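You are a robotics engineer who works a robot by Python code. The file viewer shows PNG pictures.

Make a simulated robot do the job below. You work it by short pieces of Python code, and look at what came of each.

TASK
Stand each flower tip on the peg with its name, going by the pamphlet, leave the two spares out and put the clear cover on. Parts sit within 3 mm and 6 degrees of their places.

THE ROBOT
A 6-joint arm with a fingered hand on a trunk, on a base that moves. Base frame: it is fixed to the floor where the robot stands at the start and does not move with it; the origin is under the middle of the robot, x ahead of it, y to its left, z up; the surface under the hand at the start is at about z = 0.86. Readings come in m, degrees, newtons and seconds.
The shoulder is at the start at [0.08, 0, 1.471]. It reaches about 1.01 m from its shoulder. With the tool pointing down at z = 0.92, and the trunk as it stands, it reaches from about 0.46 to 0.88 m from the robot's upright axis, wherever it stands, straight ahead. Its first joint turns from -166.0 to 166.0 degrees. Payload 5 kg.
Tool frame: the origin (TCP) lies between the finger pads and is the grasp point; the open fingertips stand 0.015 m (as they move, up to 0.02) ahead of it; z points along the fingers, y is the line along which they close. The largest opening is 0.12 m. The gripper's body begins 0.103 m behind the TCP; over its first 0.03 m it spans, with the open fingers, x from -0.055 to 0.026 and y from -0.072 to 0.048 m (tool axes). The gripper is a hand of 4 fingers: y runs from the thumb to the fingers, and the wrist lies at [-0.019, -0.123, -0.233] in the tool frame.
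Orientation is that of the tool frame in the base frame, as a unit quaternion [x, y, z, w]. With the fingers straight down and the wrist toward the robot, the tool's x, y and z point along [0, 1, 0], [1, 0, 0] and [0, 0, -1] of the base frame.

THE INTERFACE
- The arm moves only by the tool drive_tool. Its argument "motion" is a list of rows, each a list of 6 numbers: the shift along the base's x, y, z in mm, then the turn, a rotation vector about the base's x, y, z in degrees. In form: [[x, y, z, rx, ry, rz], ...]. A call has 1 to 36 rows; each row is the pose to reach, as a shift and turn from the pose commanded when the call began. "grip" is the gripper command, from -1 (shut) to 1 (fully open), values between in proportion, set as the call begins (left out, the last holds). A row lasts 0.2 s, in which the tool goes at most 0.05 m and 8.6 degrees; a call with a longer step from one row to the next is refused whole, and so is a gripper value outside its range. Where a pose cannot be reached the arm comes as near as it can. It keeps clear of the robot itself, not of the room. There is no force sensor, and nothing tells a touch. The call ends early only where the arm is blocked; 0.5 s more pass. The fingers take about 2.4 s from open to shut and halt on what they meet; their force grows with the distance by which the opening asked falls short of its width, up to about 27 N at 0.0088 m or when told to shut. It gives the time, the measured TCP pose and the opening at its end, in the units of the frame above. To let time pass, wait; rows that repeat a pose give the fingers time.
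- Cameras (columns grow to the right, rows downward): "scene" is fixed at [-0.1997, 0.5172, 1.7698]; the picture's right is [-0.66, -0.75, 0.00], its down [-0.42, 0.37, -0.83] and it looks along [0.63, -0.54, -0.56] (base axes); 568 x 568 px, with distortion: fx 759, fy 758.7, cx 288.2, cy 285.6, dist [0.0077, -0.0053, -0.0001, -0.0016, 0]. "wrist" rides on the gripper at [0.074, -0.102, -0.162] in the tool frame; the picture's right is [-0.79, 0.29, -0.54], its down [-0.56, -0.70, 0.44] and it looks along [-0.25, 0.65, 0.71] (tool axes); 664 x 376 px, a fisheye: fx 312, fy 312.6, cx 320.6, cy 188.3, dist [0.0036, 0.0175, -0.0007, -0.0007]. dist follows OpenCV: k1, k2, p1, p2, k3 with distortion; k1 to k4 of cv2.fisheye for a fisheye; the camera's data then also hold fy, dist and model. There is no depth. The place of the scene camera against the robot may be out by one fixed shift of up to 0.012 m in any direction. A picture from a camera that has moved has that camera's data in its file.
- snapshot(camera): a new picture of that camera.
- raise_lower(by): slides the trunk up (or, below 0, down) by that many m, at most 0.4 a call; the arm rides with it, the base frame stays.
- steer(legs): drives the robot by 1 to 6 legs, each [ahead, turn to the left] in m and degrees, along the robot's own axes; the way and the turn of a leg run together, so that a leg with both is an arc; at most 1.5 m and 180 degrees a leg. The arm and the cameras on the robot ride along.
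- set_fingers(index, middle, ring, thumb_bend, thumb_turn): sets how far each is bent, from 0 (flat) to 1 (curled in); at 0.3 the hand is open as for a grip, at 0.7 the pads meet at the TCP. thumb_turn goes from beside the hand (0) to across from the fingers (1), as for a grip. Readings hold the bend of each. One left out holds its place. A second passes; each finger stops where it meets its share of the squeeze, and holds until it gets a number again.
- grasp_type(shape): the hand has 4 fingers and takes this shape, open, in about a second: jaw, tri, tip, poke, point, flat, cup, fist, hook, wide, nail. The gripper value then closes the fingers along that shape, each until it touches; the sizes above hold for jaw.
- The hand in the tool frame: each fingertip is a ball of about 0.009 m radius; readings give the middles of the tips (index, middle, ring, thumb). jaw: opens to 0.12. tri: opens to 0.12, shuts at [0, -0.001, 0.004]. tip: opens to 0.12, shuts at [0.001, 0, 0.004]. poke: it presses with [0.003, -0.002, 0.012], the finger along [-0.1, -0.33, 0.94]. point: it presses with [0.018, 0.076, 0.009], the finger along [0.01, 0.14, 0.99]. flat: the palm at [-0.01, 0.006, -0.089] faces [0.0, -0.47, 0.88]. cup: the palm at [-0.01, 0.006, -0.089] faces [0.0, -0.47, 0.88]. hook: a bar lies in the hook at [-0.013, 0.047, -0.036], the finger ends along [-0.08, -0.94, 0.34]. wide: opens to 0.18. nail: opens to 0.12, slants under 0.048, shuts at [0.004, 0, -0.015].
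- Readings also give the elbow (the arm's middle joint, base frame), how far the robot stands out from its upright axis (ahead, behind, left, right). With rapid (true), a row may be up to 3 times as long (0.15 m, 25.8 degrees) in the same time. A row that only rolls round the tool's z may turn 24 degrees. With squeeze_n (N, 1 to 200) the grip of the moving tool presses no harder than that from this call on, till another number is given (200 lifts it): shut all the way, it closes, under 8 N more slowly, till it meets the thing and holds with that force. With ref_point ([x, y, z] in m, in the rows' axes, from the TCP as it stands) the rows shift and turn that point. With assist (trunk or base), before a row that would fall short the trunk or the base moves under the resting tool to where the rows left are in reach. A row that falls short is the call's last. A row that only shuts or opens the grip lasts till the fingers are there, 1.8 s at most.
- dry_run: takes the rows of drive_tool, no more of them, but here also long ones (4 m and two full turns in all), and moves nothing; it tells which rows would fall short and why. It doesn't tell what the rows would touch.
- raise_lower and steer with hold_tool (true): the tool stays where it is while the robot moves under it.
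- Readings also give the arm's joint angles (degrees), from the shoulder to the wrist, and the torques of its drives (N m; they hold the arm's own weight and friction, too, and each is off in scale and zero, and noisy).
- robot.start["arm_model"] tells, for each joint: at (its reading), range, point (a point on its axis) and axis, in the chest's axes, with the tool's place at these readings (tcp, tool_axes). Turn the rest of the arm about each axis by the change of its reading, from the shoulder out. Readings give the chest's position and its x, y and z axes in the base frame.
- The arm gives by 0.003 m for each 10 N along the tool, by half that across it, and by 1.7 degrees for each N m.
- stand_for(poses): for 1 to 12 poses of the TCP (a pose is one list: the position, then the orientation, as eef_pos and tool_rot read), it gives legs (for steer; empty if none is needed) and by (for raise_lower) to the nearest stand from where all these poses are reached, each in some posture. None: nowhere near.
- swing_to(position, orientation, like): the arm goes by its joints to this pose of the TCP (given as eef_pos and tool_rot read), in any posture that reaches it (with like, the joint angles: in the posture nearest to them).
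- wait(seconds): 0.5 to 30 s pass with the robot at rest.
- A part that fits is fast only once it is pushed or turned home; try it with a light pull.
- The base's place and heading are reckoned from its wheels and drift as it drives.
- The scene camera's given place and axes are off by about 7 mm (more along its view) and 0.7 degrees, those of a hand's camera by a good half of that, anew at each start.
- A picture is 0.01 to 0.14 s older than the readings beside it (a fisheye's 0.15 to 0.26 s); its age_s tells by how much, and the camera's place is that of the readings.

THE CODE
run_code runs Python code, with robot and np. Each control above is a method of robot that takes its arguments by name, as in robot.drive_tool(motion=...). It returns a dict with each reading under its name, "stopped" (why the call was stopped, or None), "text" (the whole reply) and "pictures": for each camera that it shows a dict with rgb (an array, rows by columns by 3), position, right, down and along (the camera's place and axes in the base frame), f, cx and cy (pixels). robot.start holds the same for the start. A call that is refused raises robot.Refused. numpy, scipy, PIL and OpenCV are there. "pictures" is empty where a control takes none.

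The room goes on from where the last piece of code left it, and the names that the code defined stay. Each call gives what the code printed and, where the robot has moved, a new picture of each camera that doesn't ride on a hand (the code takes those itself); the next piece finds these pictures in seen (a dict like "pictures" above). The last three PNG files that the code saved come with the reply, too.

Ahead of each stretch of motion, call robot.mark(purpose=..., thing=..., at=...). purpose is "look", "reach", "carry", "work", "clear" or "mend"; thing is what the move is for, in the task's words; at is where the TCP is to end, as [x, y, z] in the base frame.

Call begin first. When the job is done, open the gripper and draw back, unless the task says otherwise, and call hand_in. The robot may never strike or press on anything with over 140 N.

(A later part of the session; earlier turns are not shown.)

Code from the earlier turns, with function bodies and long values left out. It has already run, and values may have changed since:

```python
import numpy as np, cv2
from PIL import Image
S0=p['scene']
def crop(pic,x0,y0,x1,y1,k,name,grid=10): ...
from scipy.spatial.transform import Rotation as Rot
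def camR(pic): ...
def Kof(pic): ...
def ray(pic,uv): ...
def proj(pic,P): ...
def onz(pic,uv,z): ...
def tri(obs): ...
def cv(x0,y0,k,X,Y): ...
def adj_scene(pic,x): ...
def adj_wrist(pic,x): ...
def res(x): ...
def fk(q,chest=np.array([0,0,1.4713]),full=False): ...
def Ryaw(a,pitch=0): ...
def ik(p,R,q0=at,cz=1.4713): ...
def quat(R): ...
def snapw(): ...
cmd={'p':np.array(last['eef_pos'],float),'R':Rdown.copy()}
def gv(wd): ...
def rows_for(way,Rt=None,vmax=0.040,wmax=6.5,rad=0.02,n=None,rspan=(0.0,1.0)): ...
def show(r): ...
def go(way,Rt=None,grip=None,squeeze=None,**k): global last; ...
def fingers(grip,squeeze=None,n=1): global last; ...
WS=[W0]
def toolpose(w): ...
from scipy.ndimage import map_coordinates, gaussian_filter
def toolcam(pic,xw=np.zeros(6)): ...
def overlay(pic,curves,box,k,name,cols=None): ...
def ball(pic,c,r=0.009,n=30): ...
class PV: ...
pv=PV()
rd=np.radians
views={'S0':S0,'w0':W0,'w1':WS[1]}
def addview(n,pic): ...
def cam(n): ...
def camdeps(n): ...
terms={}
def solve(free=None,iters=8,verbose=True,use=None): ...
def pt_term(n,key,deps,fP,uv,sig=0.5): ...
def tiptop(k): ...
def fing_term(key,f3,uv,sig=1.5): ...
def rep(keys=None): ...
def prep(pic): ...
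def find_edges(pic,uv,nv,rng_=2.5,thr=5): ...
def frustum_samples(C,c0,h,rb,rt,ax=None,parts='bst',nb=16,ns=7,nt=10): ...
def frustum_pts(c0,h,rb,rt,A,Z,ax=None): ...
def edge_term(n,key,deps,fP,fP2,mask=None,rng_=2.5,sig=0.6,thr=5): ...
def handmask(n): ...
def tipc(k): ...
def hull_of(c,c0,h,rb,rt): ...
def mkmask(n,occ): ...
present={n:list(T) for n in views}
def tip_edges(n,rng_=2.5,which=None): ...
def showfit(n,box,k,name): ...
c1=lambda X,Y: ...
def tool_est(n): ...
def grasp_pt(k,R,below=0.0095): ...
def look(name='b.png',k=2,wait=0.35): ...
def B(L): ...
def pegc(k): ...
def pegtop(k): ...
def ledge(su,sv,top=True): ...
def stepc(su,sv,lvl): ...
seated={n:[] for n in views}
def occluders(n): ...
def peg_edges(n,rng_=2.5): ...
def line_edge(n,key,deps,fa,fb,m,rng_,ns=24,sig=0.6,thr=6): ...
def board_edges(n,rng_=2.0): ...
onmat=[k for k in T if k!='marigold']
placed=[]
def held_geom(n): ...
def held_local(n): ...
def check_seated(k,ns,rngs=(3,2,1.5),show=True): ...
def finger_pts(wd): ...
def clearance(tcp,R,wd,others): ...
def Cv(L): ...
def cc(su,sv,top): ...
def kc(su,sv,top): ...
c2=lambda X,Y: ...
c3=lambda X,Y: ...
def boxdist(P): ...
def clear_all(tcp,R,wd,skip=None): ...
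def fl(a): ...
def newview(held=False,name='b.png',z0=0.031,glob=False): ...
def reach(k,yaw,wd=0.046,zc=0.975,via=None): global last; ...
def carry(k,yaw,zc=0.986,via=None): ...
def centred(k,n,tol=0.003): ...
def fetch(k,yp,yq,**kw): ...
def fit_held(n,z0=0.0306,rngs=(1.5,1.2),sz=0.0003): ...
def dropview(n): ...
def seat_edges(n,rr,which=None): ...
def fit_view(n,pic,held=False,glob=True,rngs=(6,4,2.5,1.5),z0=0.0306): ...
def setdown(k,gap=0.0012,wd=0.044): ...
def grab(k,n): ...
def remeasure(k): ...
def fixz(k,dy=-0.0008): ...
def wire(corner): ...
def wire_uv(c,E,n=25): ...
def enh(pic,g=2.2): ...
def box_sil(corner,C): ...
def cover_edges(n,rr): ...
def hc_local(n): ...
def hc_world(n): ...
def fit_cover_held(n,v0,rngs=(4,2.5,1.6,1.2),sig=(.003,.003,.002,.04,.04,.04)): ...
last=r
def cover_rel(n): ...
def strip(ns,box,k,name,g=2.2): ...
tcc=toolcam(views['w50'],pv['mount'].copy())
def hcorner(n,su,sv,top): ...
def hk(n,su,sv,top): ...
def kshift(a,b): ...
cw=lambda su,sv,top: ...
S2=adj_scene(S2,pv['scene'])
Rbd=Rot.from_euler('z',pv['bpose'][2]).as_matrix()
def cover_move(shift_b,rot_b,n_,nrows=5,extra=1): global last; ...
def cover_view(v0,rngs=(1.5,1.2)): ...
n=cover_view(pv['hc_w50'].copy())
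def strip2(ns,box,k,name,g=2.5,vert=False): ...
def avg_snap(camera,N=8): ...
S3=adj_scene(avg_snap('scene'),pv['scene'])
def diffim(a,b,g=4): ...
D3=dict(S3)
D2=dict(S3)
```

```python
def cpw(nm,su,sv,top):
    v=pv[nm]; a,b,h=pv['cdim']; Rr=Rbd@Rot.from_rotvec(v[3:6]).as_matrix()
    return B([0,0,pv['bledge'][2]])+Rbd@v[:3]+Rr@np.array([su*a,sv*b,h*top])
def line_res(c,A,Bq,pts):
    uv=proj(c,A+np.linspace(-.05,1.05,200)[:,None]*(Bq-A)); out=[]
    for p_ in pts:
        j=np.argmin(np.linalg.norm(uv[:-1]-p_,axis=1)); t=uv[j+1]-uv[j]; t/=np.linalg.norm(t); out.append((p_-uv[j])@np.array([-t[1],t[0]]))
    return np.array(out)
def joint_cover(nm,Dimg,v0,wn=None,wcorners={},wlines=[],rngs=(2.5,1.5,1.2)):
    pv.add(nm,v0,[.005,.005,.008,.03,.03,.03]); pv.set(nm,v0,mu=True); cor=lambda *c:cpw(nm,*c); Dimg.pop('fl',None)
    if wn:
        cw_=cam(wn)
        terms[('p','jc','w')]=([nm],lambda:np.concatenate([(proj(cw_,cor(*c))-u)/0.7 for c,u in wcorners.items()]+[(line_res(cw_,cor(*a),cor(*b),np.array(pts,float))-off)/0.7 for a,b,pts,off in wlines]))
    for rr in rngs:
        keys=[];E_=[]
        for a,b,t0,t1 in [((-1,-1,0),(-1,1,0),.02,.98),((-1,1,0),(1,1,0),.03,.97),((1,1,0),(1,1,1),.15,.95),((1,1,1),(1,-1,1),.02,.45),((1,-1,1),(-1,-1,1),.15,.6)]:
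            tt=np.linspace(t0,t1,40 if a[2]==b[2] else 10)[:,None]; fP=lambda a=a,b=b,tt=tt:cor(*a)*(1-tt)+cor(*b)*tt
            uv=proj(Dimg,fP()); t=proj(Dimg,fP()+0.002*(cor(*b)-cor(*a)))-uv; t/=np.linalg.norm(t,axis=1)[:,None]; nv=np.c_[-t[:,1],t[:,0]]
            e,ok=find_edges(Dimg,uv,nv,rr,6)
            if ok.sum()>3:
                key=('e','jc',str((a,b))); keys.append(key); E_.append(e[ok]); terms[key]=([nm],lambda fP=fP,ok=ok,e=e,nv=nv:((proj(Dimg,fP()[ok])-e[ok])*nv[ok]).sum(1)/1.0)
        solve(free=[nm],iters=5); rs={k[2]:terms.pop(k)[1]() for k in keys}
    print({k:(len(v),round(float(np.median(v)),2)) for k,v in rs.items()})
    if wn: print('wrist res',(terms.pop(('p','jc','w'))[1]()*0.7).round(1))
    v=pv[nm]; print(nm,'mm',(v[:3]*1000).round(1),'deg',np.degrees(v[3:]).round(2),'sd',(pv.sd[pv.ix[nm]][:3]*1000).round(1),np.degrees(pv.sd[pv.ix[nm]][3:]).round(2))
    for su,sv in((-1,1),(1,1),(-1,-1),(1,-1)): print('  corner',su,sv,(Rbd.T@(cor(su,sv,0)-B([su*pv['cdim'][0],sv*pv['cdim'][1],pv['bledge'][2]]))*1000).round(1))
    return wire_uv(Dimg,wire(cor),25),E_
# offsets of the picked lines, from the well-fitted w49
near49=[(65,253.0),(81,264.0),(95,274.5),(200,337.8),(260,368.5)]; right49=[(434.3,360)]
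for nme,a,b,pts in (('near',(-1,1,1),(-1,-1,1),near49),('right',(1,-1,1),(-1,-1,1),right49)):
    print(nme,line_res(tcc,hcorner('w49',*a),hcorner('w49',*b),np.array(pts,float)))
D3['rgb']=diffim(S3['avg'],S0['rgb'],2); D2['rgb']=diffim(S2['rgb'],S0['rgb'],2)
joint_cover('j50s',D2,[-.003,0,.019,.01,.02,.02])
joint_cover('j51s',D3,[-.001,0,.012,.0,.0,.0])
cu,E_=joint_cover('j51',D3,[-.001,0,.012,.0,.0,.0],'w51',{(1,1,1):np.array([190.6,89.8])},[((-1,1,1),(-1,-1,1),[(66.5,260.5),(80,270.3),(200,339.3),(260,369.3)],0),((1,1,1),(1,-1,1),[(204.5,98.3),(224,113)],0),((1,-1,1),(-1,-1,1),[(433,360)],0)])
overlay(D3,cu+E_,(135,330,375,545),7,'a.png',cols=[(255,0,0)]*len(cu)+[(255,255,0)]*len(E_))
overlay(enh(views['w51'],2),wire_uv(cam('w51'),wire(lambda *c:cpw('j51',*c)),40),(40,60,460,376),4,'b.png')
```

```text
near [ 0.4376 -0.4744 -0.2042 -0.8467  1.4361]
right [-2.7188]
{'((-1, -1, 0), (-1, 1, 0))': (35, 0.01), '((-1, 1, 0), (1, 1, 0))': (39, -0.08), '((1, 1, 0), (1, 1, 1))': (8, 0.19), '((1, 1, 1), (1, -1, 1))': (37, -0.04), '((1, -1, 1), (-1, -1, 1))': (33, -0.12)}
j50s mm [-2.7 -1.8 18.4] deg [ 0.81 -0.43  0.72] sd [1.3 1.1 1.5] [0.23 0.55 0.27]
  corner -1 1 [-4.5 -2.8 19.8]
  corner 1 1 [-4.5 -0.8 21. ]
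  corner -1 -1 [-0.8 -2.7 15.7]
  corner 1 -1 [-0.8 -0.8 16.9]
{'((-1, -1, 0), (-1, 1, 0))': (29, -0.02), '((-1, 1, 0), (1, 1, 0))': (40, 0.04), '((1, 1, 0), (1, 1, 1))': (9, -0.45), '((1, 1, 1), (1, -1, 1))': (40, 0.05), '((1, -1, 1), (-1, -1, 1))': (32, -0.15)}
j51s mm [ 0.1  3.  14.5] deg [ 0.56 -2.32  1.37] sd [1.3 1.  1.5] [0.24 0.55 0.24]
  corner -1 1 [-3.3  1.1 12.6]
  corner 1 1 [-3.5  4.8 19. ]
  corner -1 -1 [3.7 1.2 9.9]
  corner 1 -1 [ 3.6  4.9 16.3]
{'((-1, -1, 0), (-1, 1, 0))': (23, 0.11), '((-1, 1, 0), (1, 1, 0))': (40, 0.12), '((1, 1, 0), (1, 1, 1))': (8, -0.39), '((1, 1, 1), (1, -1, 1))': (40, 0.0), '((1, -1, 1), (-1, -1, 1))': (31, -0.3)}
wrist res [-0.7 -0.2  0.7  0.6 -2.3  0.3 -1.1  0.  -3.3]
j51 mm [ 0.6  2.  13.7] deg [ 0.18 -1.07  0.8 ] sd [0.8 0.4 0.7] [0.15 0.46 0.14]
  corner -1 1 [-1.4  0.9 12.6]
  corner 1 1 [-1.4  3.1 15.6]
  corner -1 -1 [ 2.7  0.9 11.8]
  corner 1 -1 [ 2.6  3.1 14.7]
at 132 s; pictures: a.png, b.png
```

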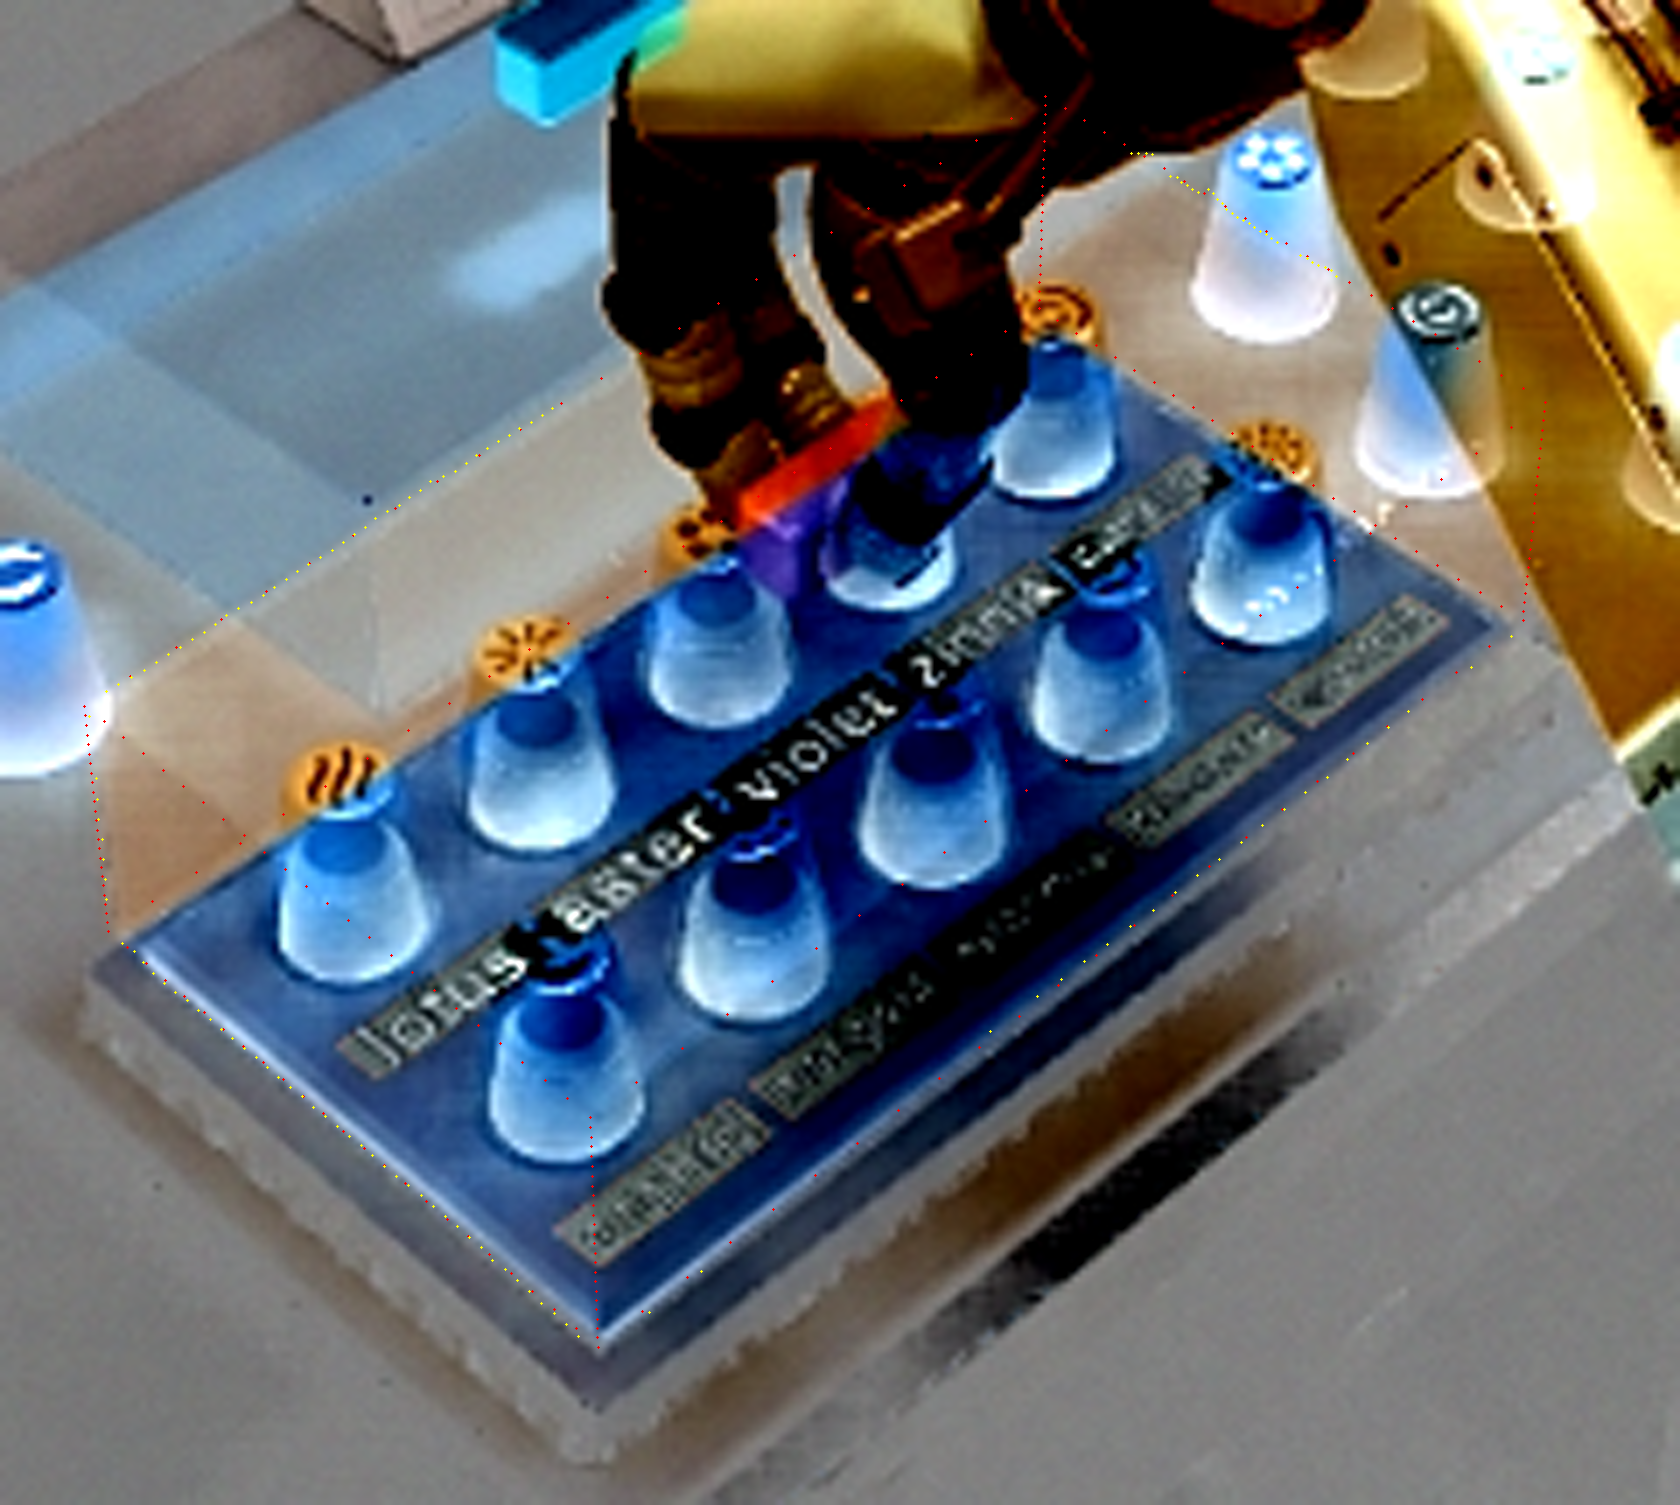

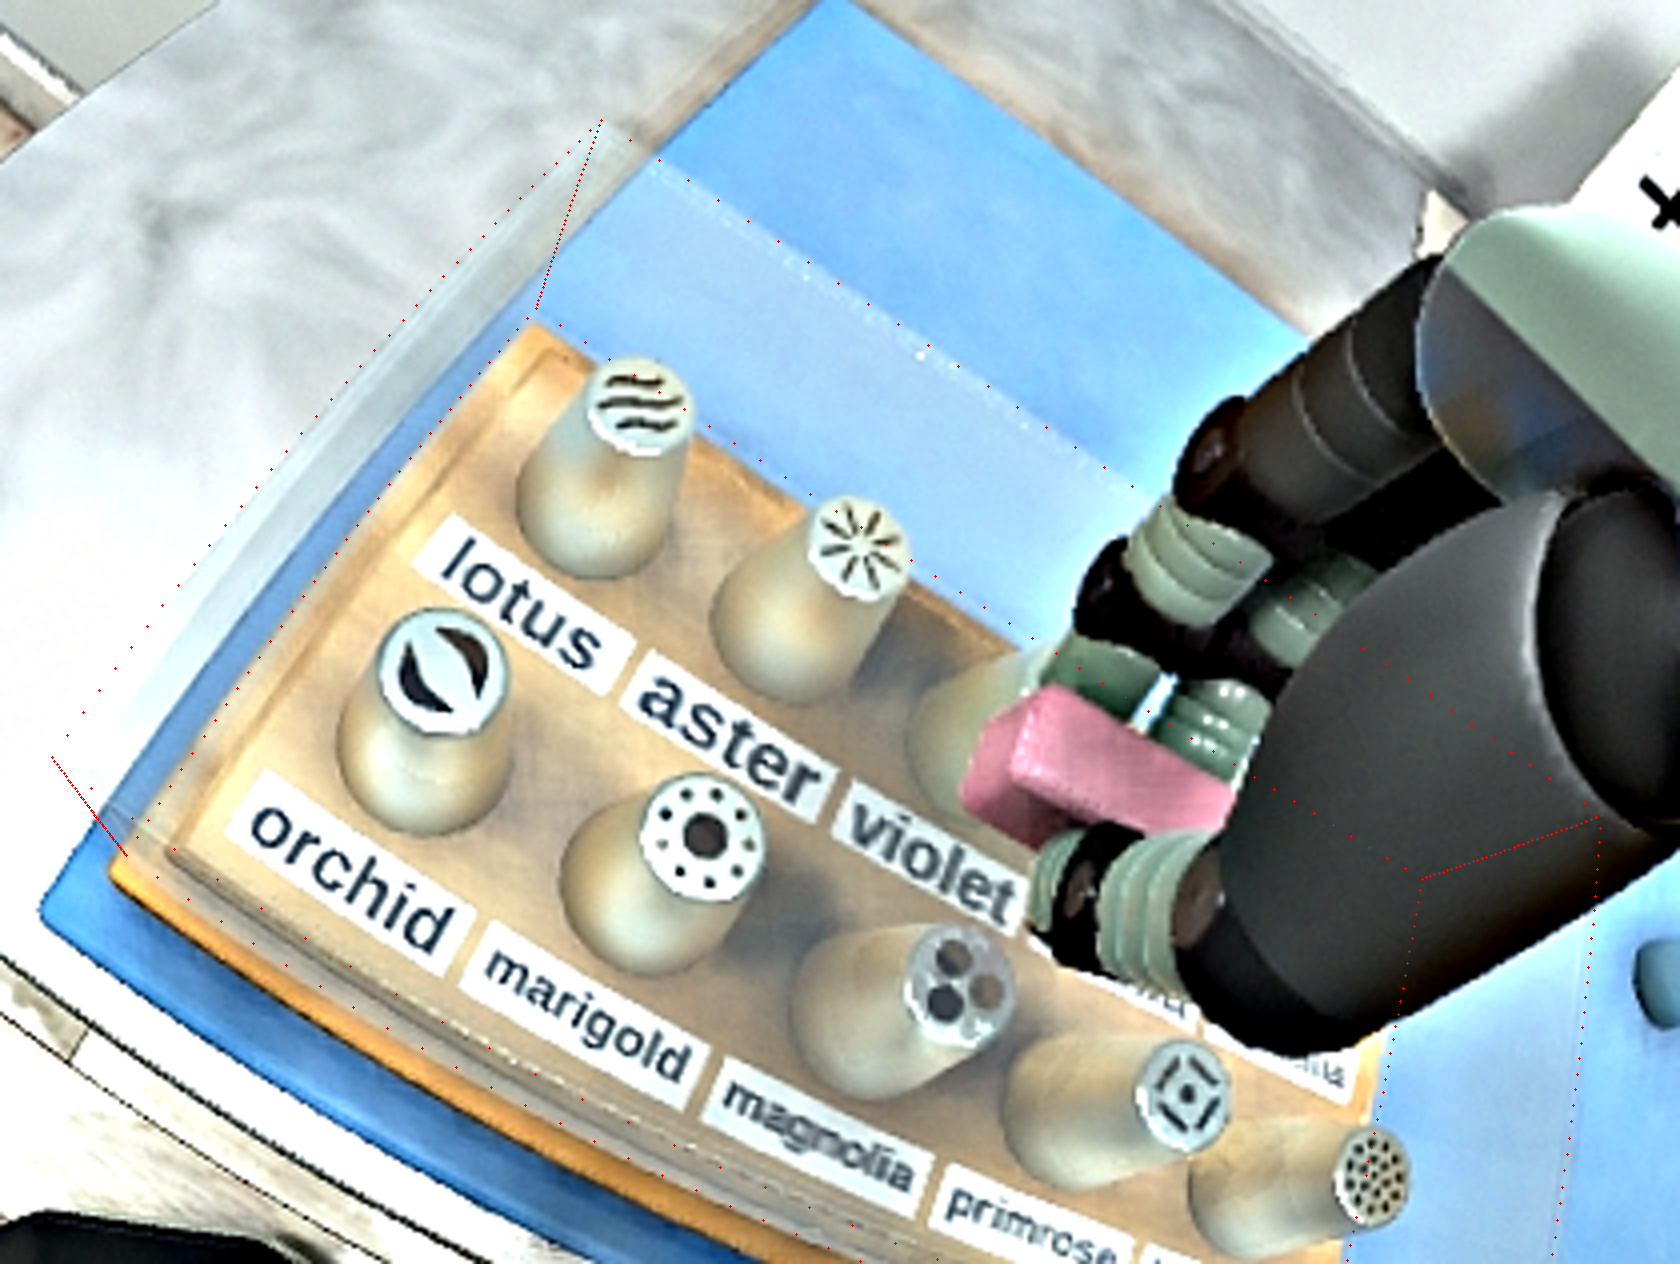

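```python
WA=avg_snap('wrist',12); views['w51']['rgb']=WA['rgb']; views['w51'].pop('fl',None)
def sharp(n_,g=5):
    im=(WA['avg'] if n_=='w51' else views[n_]['rgb'].astype(float)); bl=gaussian_filter(im,(4,4,0)); return {'rgb':np.clip(128+(bl-128)*0.5+(im-bl)*g,0,255).astype(np.uint8)}
def multi(box,k,name,vert=False,nn=60):
    ims=[]
    for n_,c_,cor in (('w48',tcc,lambda *c:hcorner('w48',*c)),('w49',tcc,lambda *c:hcorner('w49',*c)),('w51',cam('w51'),lambda *c:cpw('j51',*c))):
        overlay(sharp(n_),wire_uv(c_,wire(cor),nn),box,k,'tmp_.bmp'); ims.append(np.array(Image.open('tmp_.bmp')))
    Image.fromarray(np.vstack(ims) if vert else np.hstack(ims)).save(name)
multi((372,300,447,376),7,'a.png'); multi((48,170,143,300),6,'b.png'); multi((120,80,330,200),4,'c.png',vert=True)
```

```text
wrist noise 5.666415733189701 [np.float64(165.2), np.float64(171.7), np.float64(179.1), np.float64(159.1), np.float64(166.0), np.float64(172.3), np.float64(173.9), np.float64(160.5), np.float64(173.5), np.float64(167.3), np.float64(169.9), np.float64(165.8)]
at 132 s; pictures: a.png, b.png, c.png
```

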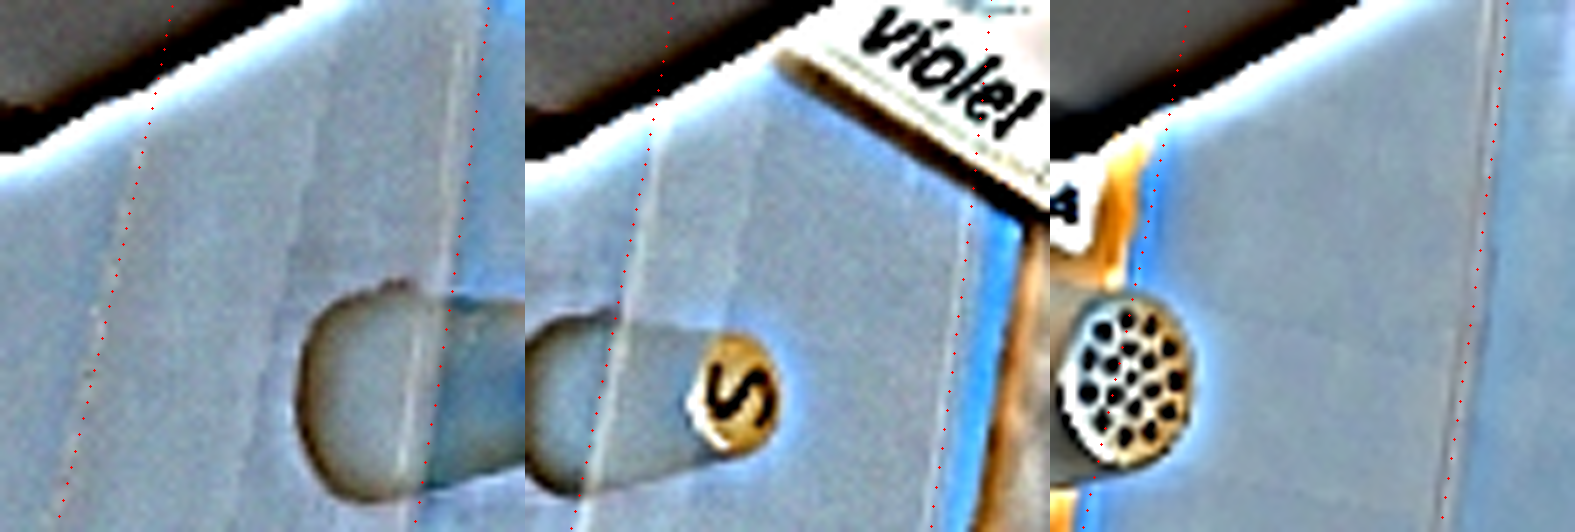

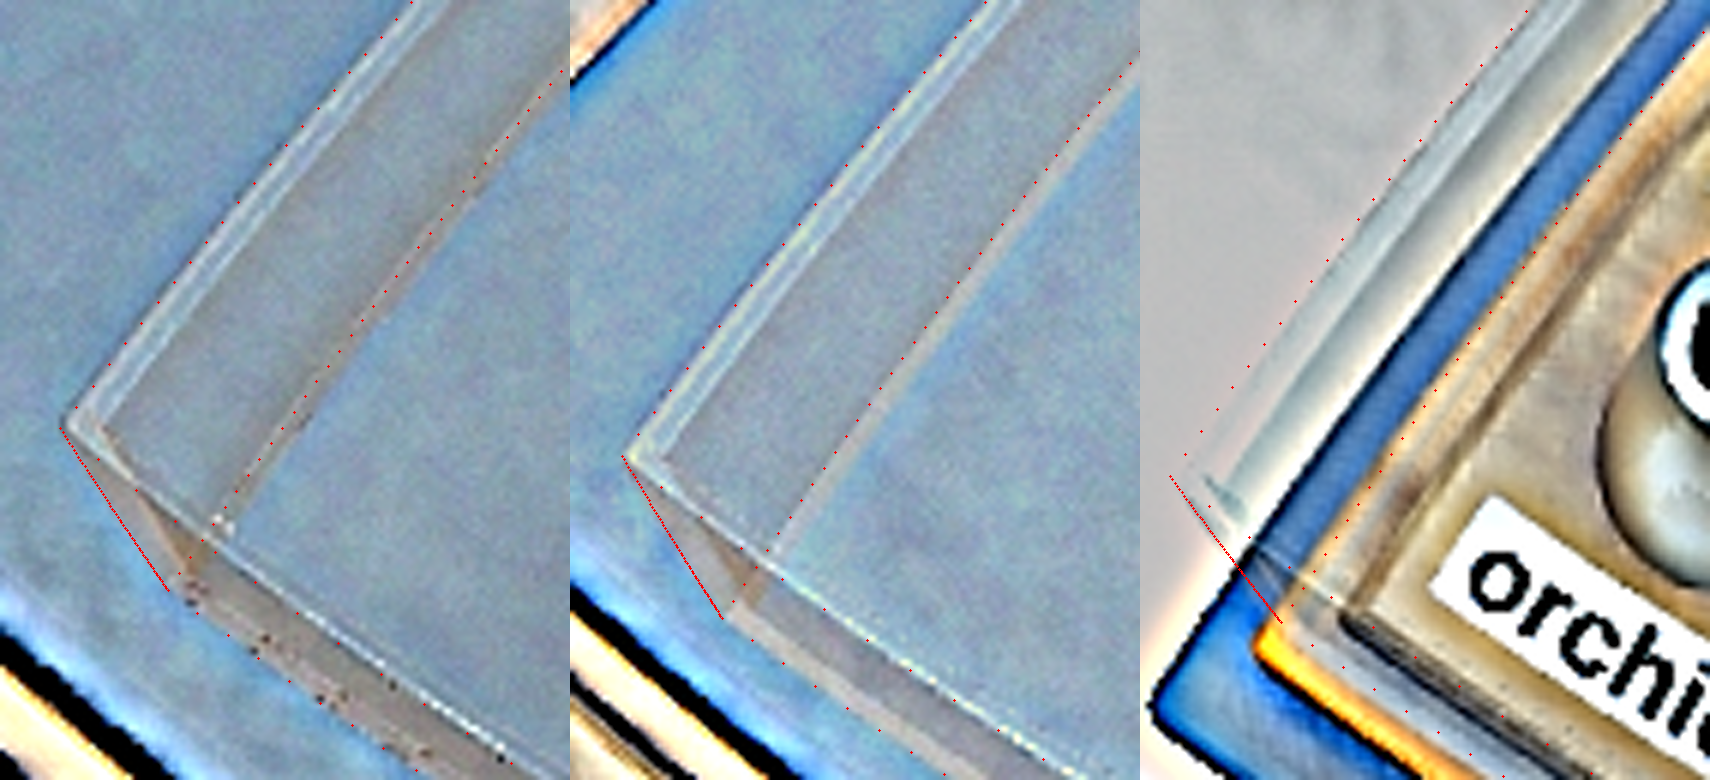

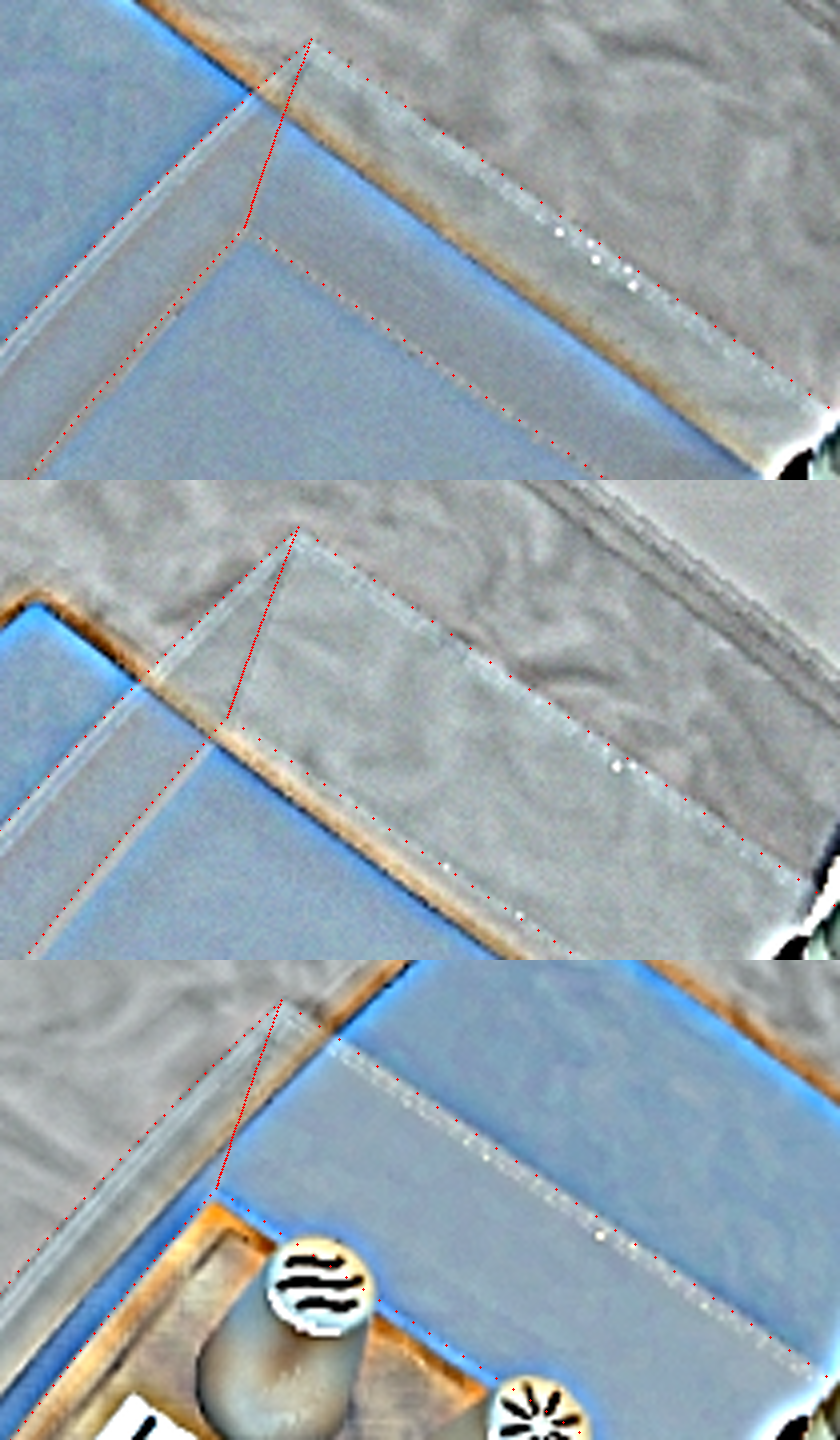

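```python
cb=lambda X,Y:cv(48,170,6,X-1140,Y); ca=lambda X,Y:cv(372,300,7,X-1050,Y)
wl=[((-1,1,1),(-1,-1,1),[cb(1259,550),cb(1319,596),(200,339.8),(260,369.3)],0),
    ((1,1,1),(1,-1,1),[(204.5,98.3),(224,113),cv(120,80,4,600,1223-960),cv(120,80,4,800,1358-960)],0),
    ((1,-1,1),(-1,-1,1),[ca(1506,100),ca(1488,300),ca(1468,480)],0),
    ((-1,1,1),(1,1,1),[cb(1530,25),cb(1400,178),cv(120,80,4,100,1185-960)],0)]
cu,E_=joint_cover('j51',D3,[0,0.001,.013,.0,-.01,.015],'w51',{(1,1,1):np.array([190.6,89.8])},wl)
# wrist only
pv.add('j51w',pv['j51'].copy(),[.005,.005,.008,.03,.03,.03]); cw_=cam('w51'); cor=lambda *c:cpw('j51w',*c)
kt=proj(tcc,hk('w48',0,1,0.5))+kshift('w48','w51')
def kpt():
    a,b,h,u0,v0=pv['knob']; v=pv['j51w']; return B([0,0,pv['bledge'][2]])+Rbd@v[:3]+Rbd@Rot.from_rotvec(v[3:6]).as_matrix()@np.array([u0,v0+b,pv['cdim'][2]+h/2])
terms[('p','jc','w')]=(['j51w'],lambda:np.concatenate([(line_res(cw_,cor(*a),cor(*b),np.array(pts,float)))/0.6 for a,b,pts,off in wl]+[(proj(cw_,kpt())-kt)/0.6]))
solve(free=['j51w']); print((terms.pop(('p','jc','w'))[1]()*.6).round(1)); v=pv['j51w']; print((v[:3]*1000).round(1),np.degrees(v[3:]).round(2),(pv.sd[pv.ix['j51w']][:3]*1000).round(1),np.degrees(pv.sd[pv.ix['j51w']][3:]).round(2))
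print(last['joint torques'])
```

```text
{'((-1, -1, 0), (-1, 1, 0))': (25, 0.25), '((-1, 1, 0), (1, 1, 0))': (40, 0.19), '((1, 1, 0), (1, 1, 1))': (8, -0.32), '((1, 1, 1), (1, -1, 1))': (40, 0.01), '((1, -1, 1), (-1, -1, 1))': (31, -0.58)}
wrist res [-0.7  0.4  0.4  0.7 -2.   0.3 -1.5 -0.3  0.7  0.2 -0.5 -1.5 -2.4  0.8  0.  -0.1]
j51 mm [ 1.3  1.3 13.3] deg [-0.15 -1.56  0.84] sd [0.4 0.2 0.3] [0.14 0.28 0.12]
  corner -1 1 [-0.8  0.1 10.8]
  corner 1 1 [-0.9  2.4 15. ]
  corner -1 -1 [ 3.4  0.2 11.6]
  corner 1 -1 [ 3.4  2.5 15.9]
[ 0.2  0.5 -1.8  0.7 -1.4 -0.2  0.9  0.4  0.4 -0.1 -0.6  0.7 -0.1 -0.3  0.5  0.2]
[ 0.2  0.8 14.7] [ 0.02 -0.66  1.04] [0.5 0.2 0.3] [0.2  0.36 0.17]
[0.81, 12.17, -2.46, 9.62, 0.63, 1.76, 0.07]
at 132 s; pictures: none, as the robot has not moved
```

```python
base=cmd['R']@hc_local('w51')[0]; dR=Rot.from_rotvec(Rbd@np.array([0,0.5,-0.9]),degrees=True); c0=cmd['p'].copy()
sh=base+Rbd@np.array([-0.0006,-0.001,0])-dR.as_matrix()@base; rv=dR.as_rotvec(degrees=True)
rows=[[*fl(sh*1000*f+[0,0,-dz]),*fl(rv*f)] for f,dz in ((0.6,0.2),(1,0.8),(1,2.5),(1,5),(1,8),(1,11),(1,13.2),(1,14.2),(1,14.2))]
r=robot.drive_tool(motion=rows); last=r; cmd['p']=c0+sh+[0,0,-0.0142]; cmd['R']=dR.as_matrix()@cmd['R']; show(r); print(r['joint torques'])
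WA=avg_snap('wrist',8); w=snapw(); w['rgb']=WA['rgb']; WS.append(w); n='w52'; addview(n,w); present[n]=list(onmat); seated[n]=list(placed)
pv.sg[pv.ix['v_'+n]]=[.0015,.0015,.002]+[rd(.25)]*3
for rr in (4,2.5,1.5):
    board_edges(n,min(rr,2.)); seat_edges(n,rr); tip_edges(n,rr); solve(free=['v_'+n],iters=3)
print('tcp-cmd',(tool_est(n)[0]-cmd['p'])*1000)
S4=adj_scene(avg_snap('scene'),pv['scene']); D4=dict(S4); D4['rgb']=diffim(S4['avg'],S0['rgb'],2)
cu,E_=joint_cover('j52',D4,[0,0,0.001,0,0,0])
pv.add('jseat',np.zeros(6),1)
overlay(D4,wire_uv(D4,wire(lambda *c:cpw('jseat',*c)),25)+E_,(135,330,375,545),7,'a.png',cols=[(255,0,0)]*12+[(255,255,0)]*len(E_))
overlay(enh(w,2),wire_uv(cam(n),wire(lambda *c:cpw('jseat',*c)),40),(40,60,460,376),4,'b.png')
```

```text
t 134.2 pos [0.4986, -0.0152, 0.9747] err mm [-3.3  1.6  2.1] rot err [-0.26 -0.02 -0.22] w 0.0142 stopped None 
  tips [[0.0112, 0.013, 0.0051], [-0.0112, 0.0141, 0.005], [-0.0326, -0.005, -0.078], [-0.002, -0.0192, 0.0033]] q [7.2, -7.3, 0.0, 129.0, 5.3, -84.1, -8.8] chest [0.0005, -0.001, 1.47]
[-0.13, 9.63, -1.68, 5.67, 0.67, 0.66, 0.17]
wrist noise 6.256484054227937 [np.float64(162.7), np.float64(173.1), np.float64(175.1), np.float64(167.5), np.float64(157.0), np.float64(171.2), np.float64(166.1), np.float64(158.8)]
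tcp-cmd [-1.6491  0.5324  1.6829]
scene noise 0.7012441510024062 [np.float64(156.0), np.float64(156.0), np.float64(156.0), np.float64(156.0), np.float64(156.0), np.float64(156.0), np.float64(156.0), np.float64(156.0)]
{'((-1, -1, 0), (-1, 1, 0))': (40, -0.05), '((-1, 1, 0), (1, 1, 0))': (40, -0.06), '((1, 1, 0), (1, 1, 1))': (10, 0.54), '((1, 1, 1), (1, -1, 1))': (39, -0.11), '((1, -1, 1), (-1, -1, 1))': (26, -0.06)}
j52 mm [ 6.9 -6.5 -5.7] deg [-0.02  1.02 -0.05] sd [1.3 1.  1.5] [0.23 0.5  0.23]
  corner -1 1 [ 7.1 -6.4 -4.3]
  corner 1 1 [ 7.  -6.5 -7.1]
  corner -1 -1 [ 6.8 -6.4 -4.2]
  corner 1 -1 [ 6.8 -6.5 -7. ]
at 134 s; pictures: scene, a.png, b.png
```

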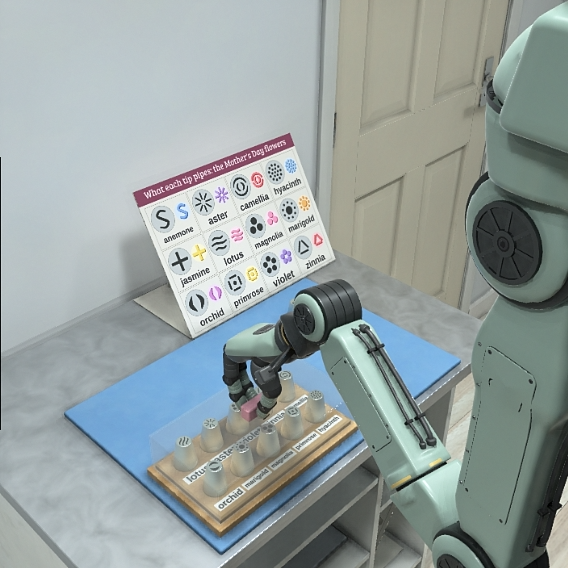

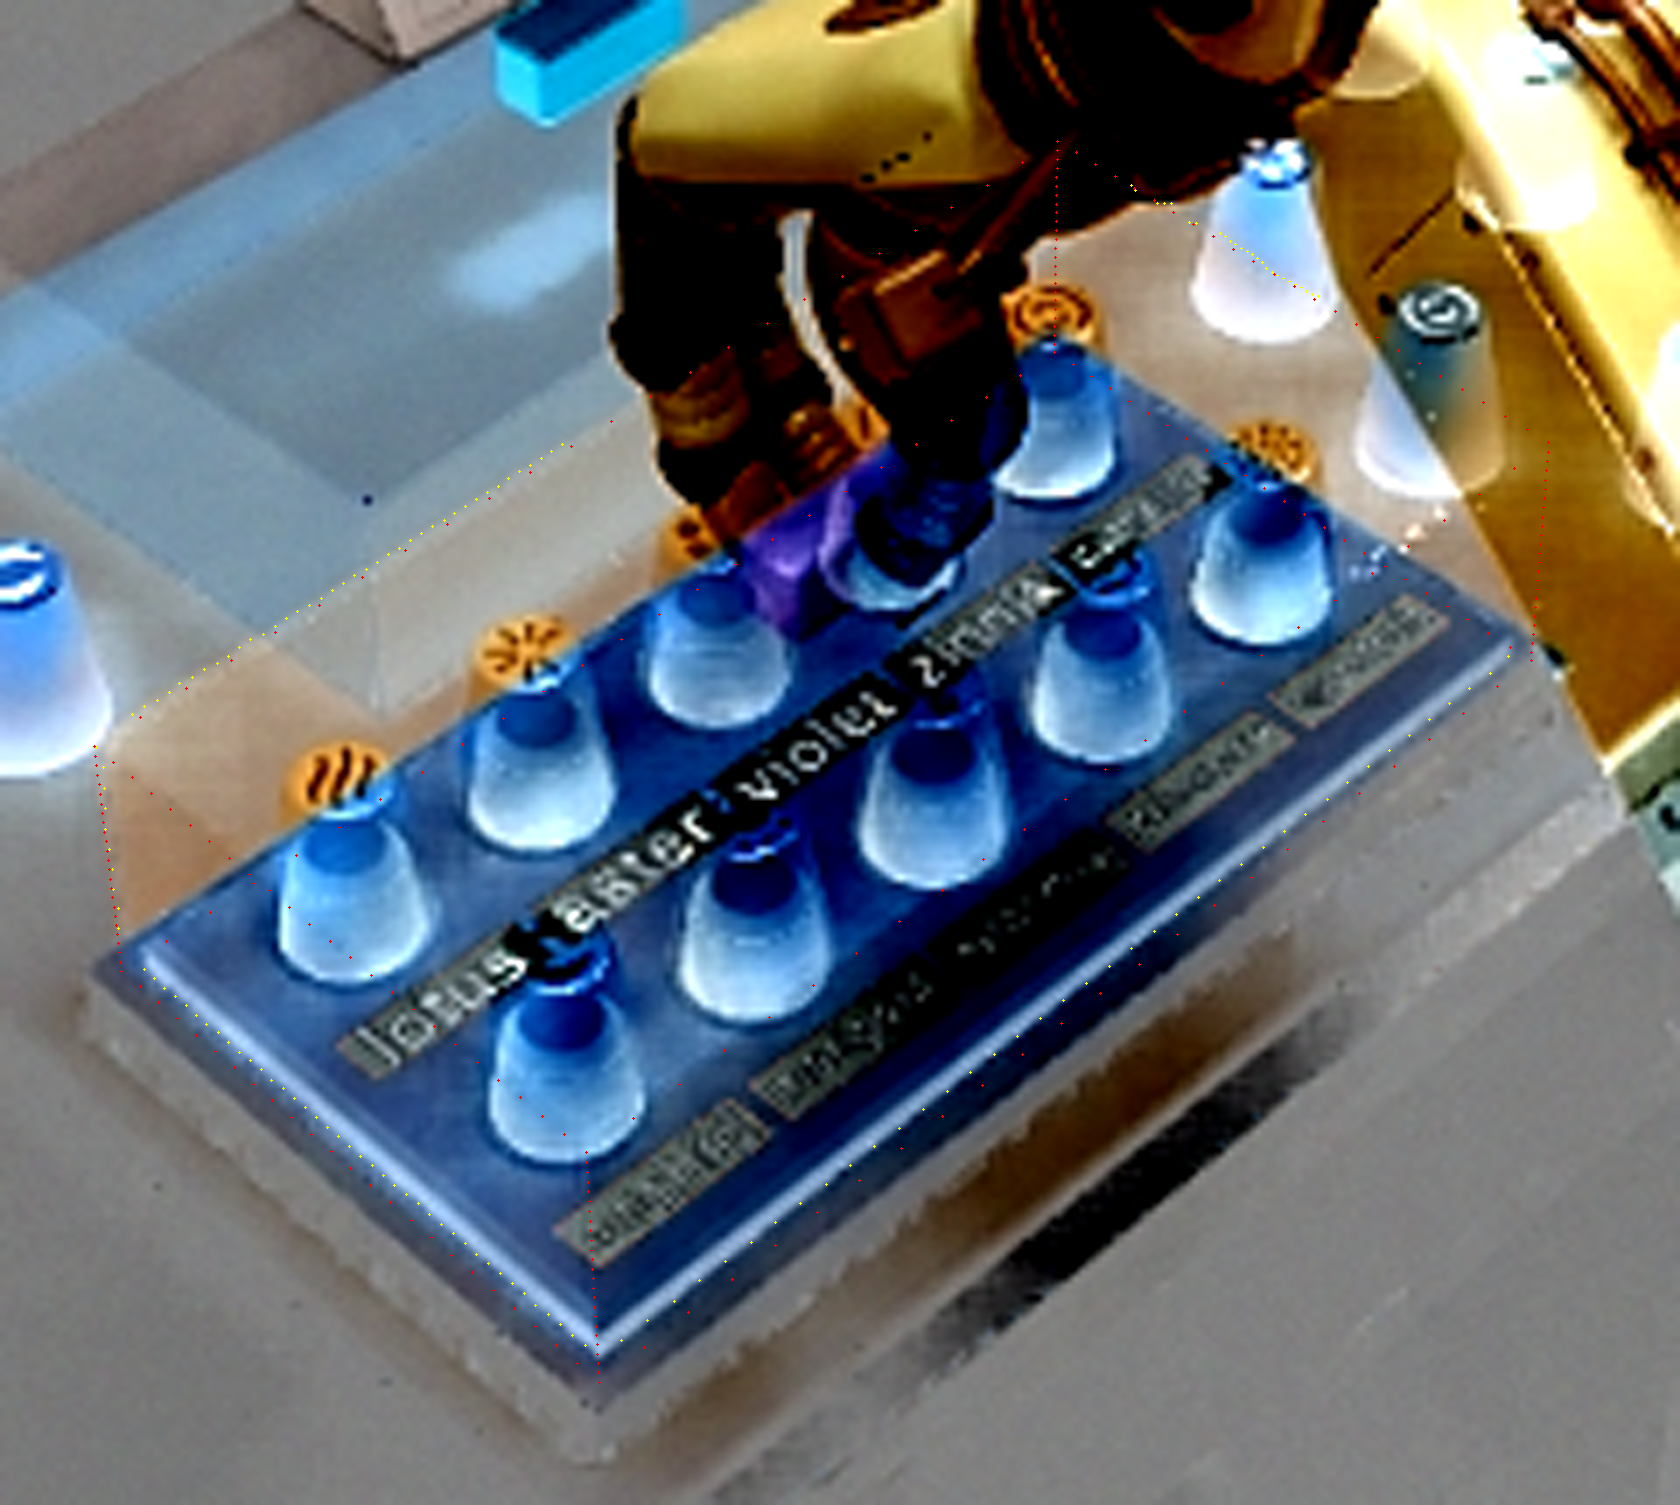

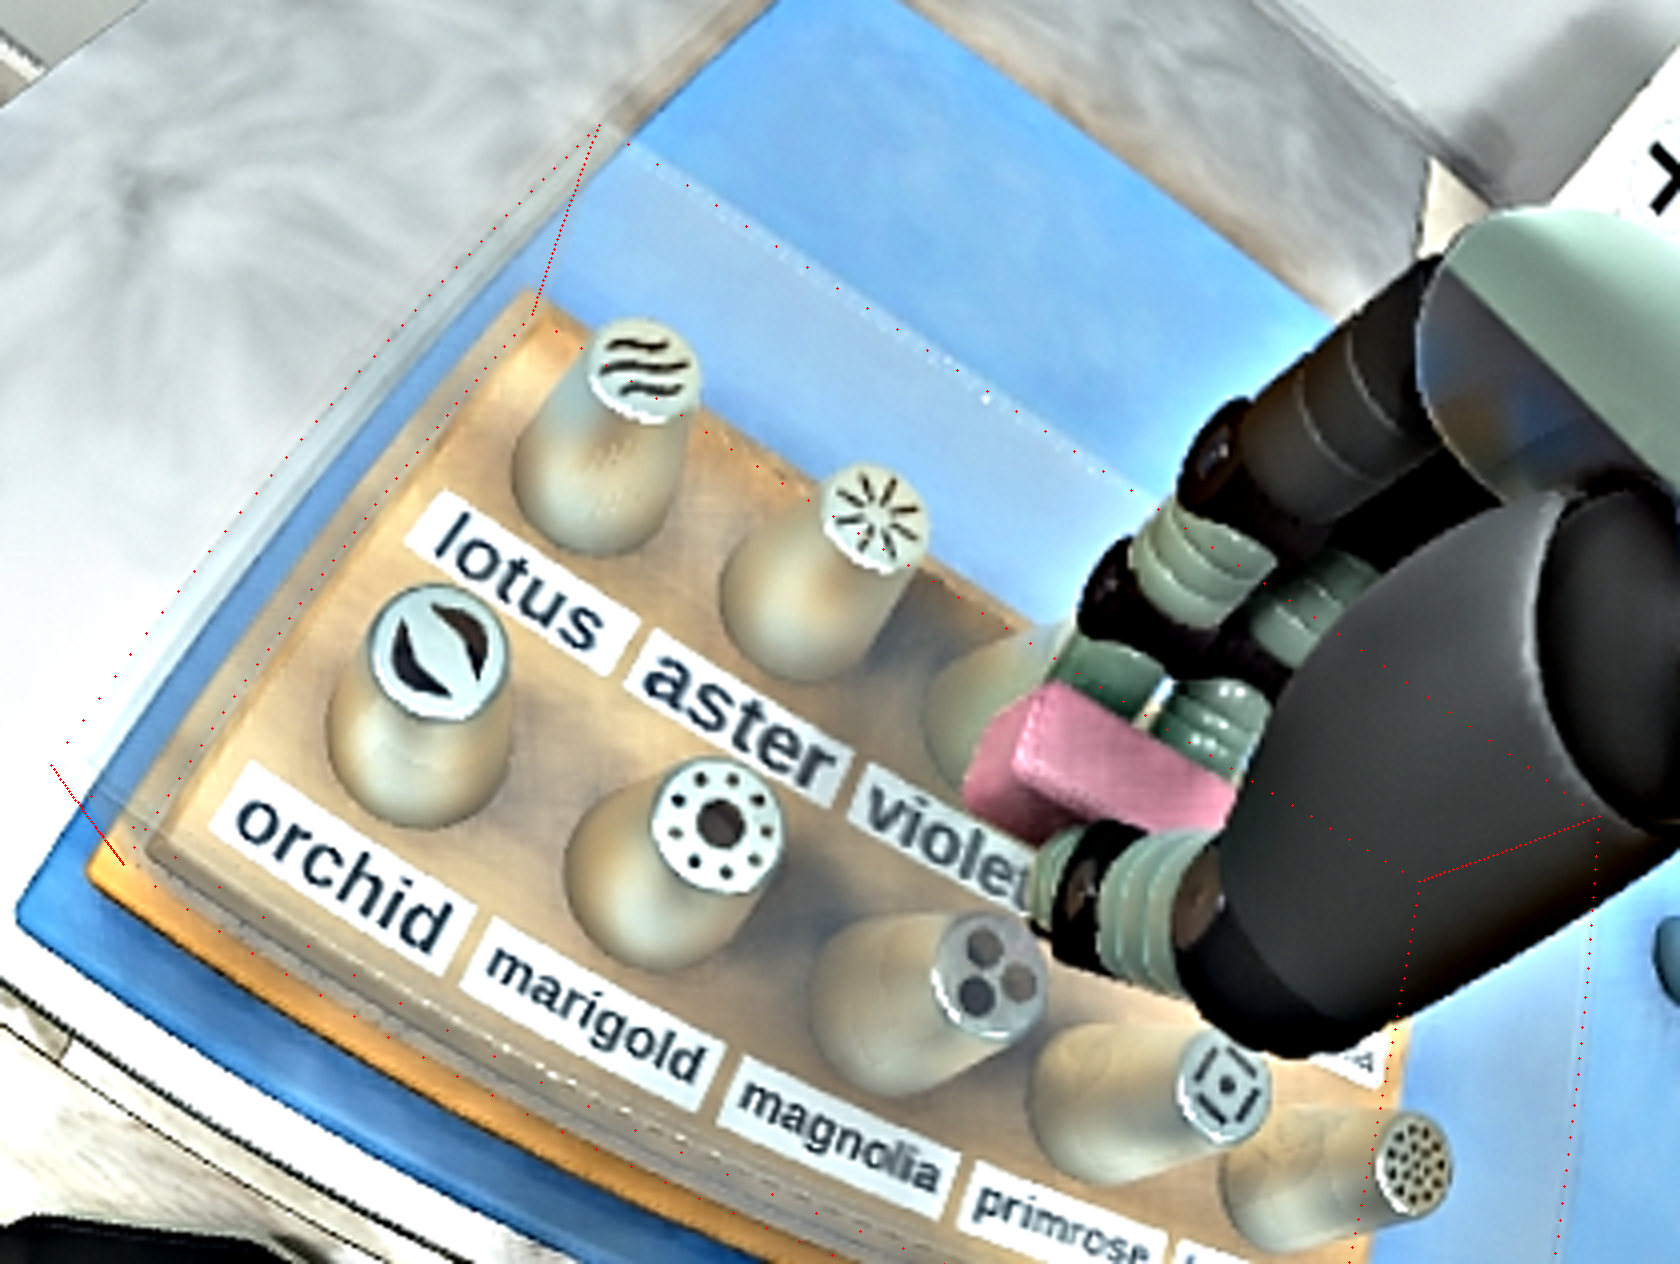

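```python
def wrist_cover(nm,n,v0,rngs=(1.6,1.3,1.1),extra=None):
    pv.add(nm,v0,[.003,.003,.005,.02,.02,.02]); pv.set(nm,v0,mu=True); cor=lambda *c:cpw(nm,*c); c_=cam(n); pic=views[n]; hm=handmask(n); im=pic['rgb']
    for rr in rngs:
        keys=[];E_=[]
        for a,b in box_sil(cor,c_['position']):
            tt=np.linspace(.02,.98,70 if a[2]==b[2] else 12)[:,None]; fP=lambda a=a,b=b,tt=tt:cor(*a)*(1-tt)+cor(*b)*tt
            uv=proj(c_,fP()); t=proj(c_,fP()+0.002*(cor(*b)-cor(*a)))-uv; t/=np.linalg.norm(t,axis=1)[:,None]; nv=np.c_[-t[:,1],t[:,0]]
            e,ok=find_edges(pic,uv,nv,rr,2.5)
            for i,u in enumerate(uv):
                if ok[i]:
                    pa=im[max(0,int(u[1])-3):int(u[1])+4,max(0,int(u[0])-3):int(u[0])+4].reshape(-1,3).astype(int)
                    if hm[int(u[1]),int(u[0])] or np.ptp(pa.sum(1))>130: ok[i]=False
            if ok.sum()>3:
                key=('e','jc',str((a,b))); keys.append(key); E_.append(e[ok]); terms[key]=([nm],lambda fP=fP,ok=ok,e=e,nv=nv:((proj(c_,fP()[ok])-e[ok])*nv[ok]).sum(1)/0.8)
        solve(free=[nm],iters=5); rs={k[2]:terms.pop(k)[1]() for k in keys}
    print({k:(len(v),round(float(np.median(v)),2)) for k,v in rs.items()})
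    v=pv[nm]; print(nm,'mm',(v[:3]*1000).round(1),'deg',np.degrees(v[3:]).round(2),'sd',(pv.sd[pv.ix[nm]][:3]*1000).round(1),np.degrees(pv.sd[pv.ix[nm]][3:]).round(2))
    return wire_uv(c_,wire(cor),50),E_
cu,E_=wrist_cover('j52w','w52',np.zeros(6)); print('knob shift',kshift('w48','w52'))
im=WA['avg']; bl=gaussian_filter(im,(4,4,0)); sh_={'rgb':np.clip(128+(bl-128)*0.5+(im-bl)*4,0,255).astype(np.uint8)}
overlay(sh_,cu,(40,70,250,330),6,'a.png'); overlay(sh_,cu,(150,290,460,376),5,'b.png')
```

```text
{'((-1, -1, 0), (-1, 1, 0))': (36, 0.04), '((-1, -1, 1), (1, -1, 1))': (7, 0.12), '((1, -1, 1), (1, 1, 1))': (30, -0.11), '((-1, 1, 1), (1, 1, 1))': (69, 0.0)}
j52w mm [1.1 0.5 0.3] deg [ 0.6  -0.79  0.12] sd [0.2 0.1 0.2] [0.18 0.5  0.14]
knob shift [-1.75  0.75]
at 134 s; pictures: a.png, b.png
```

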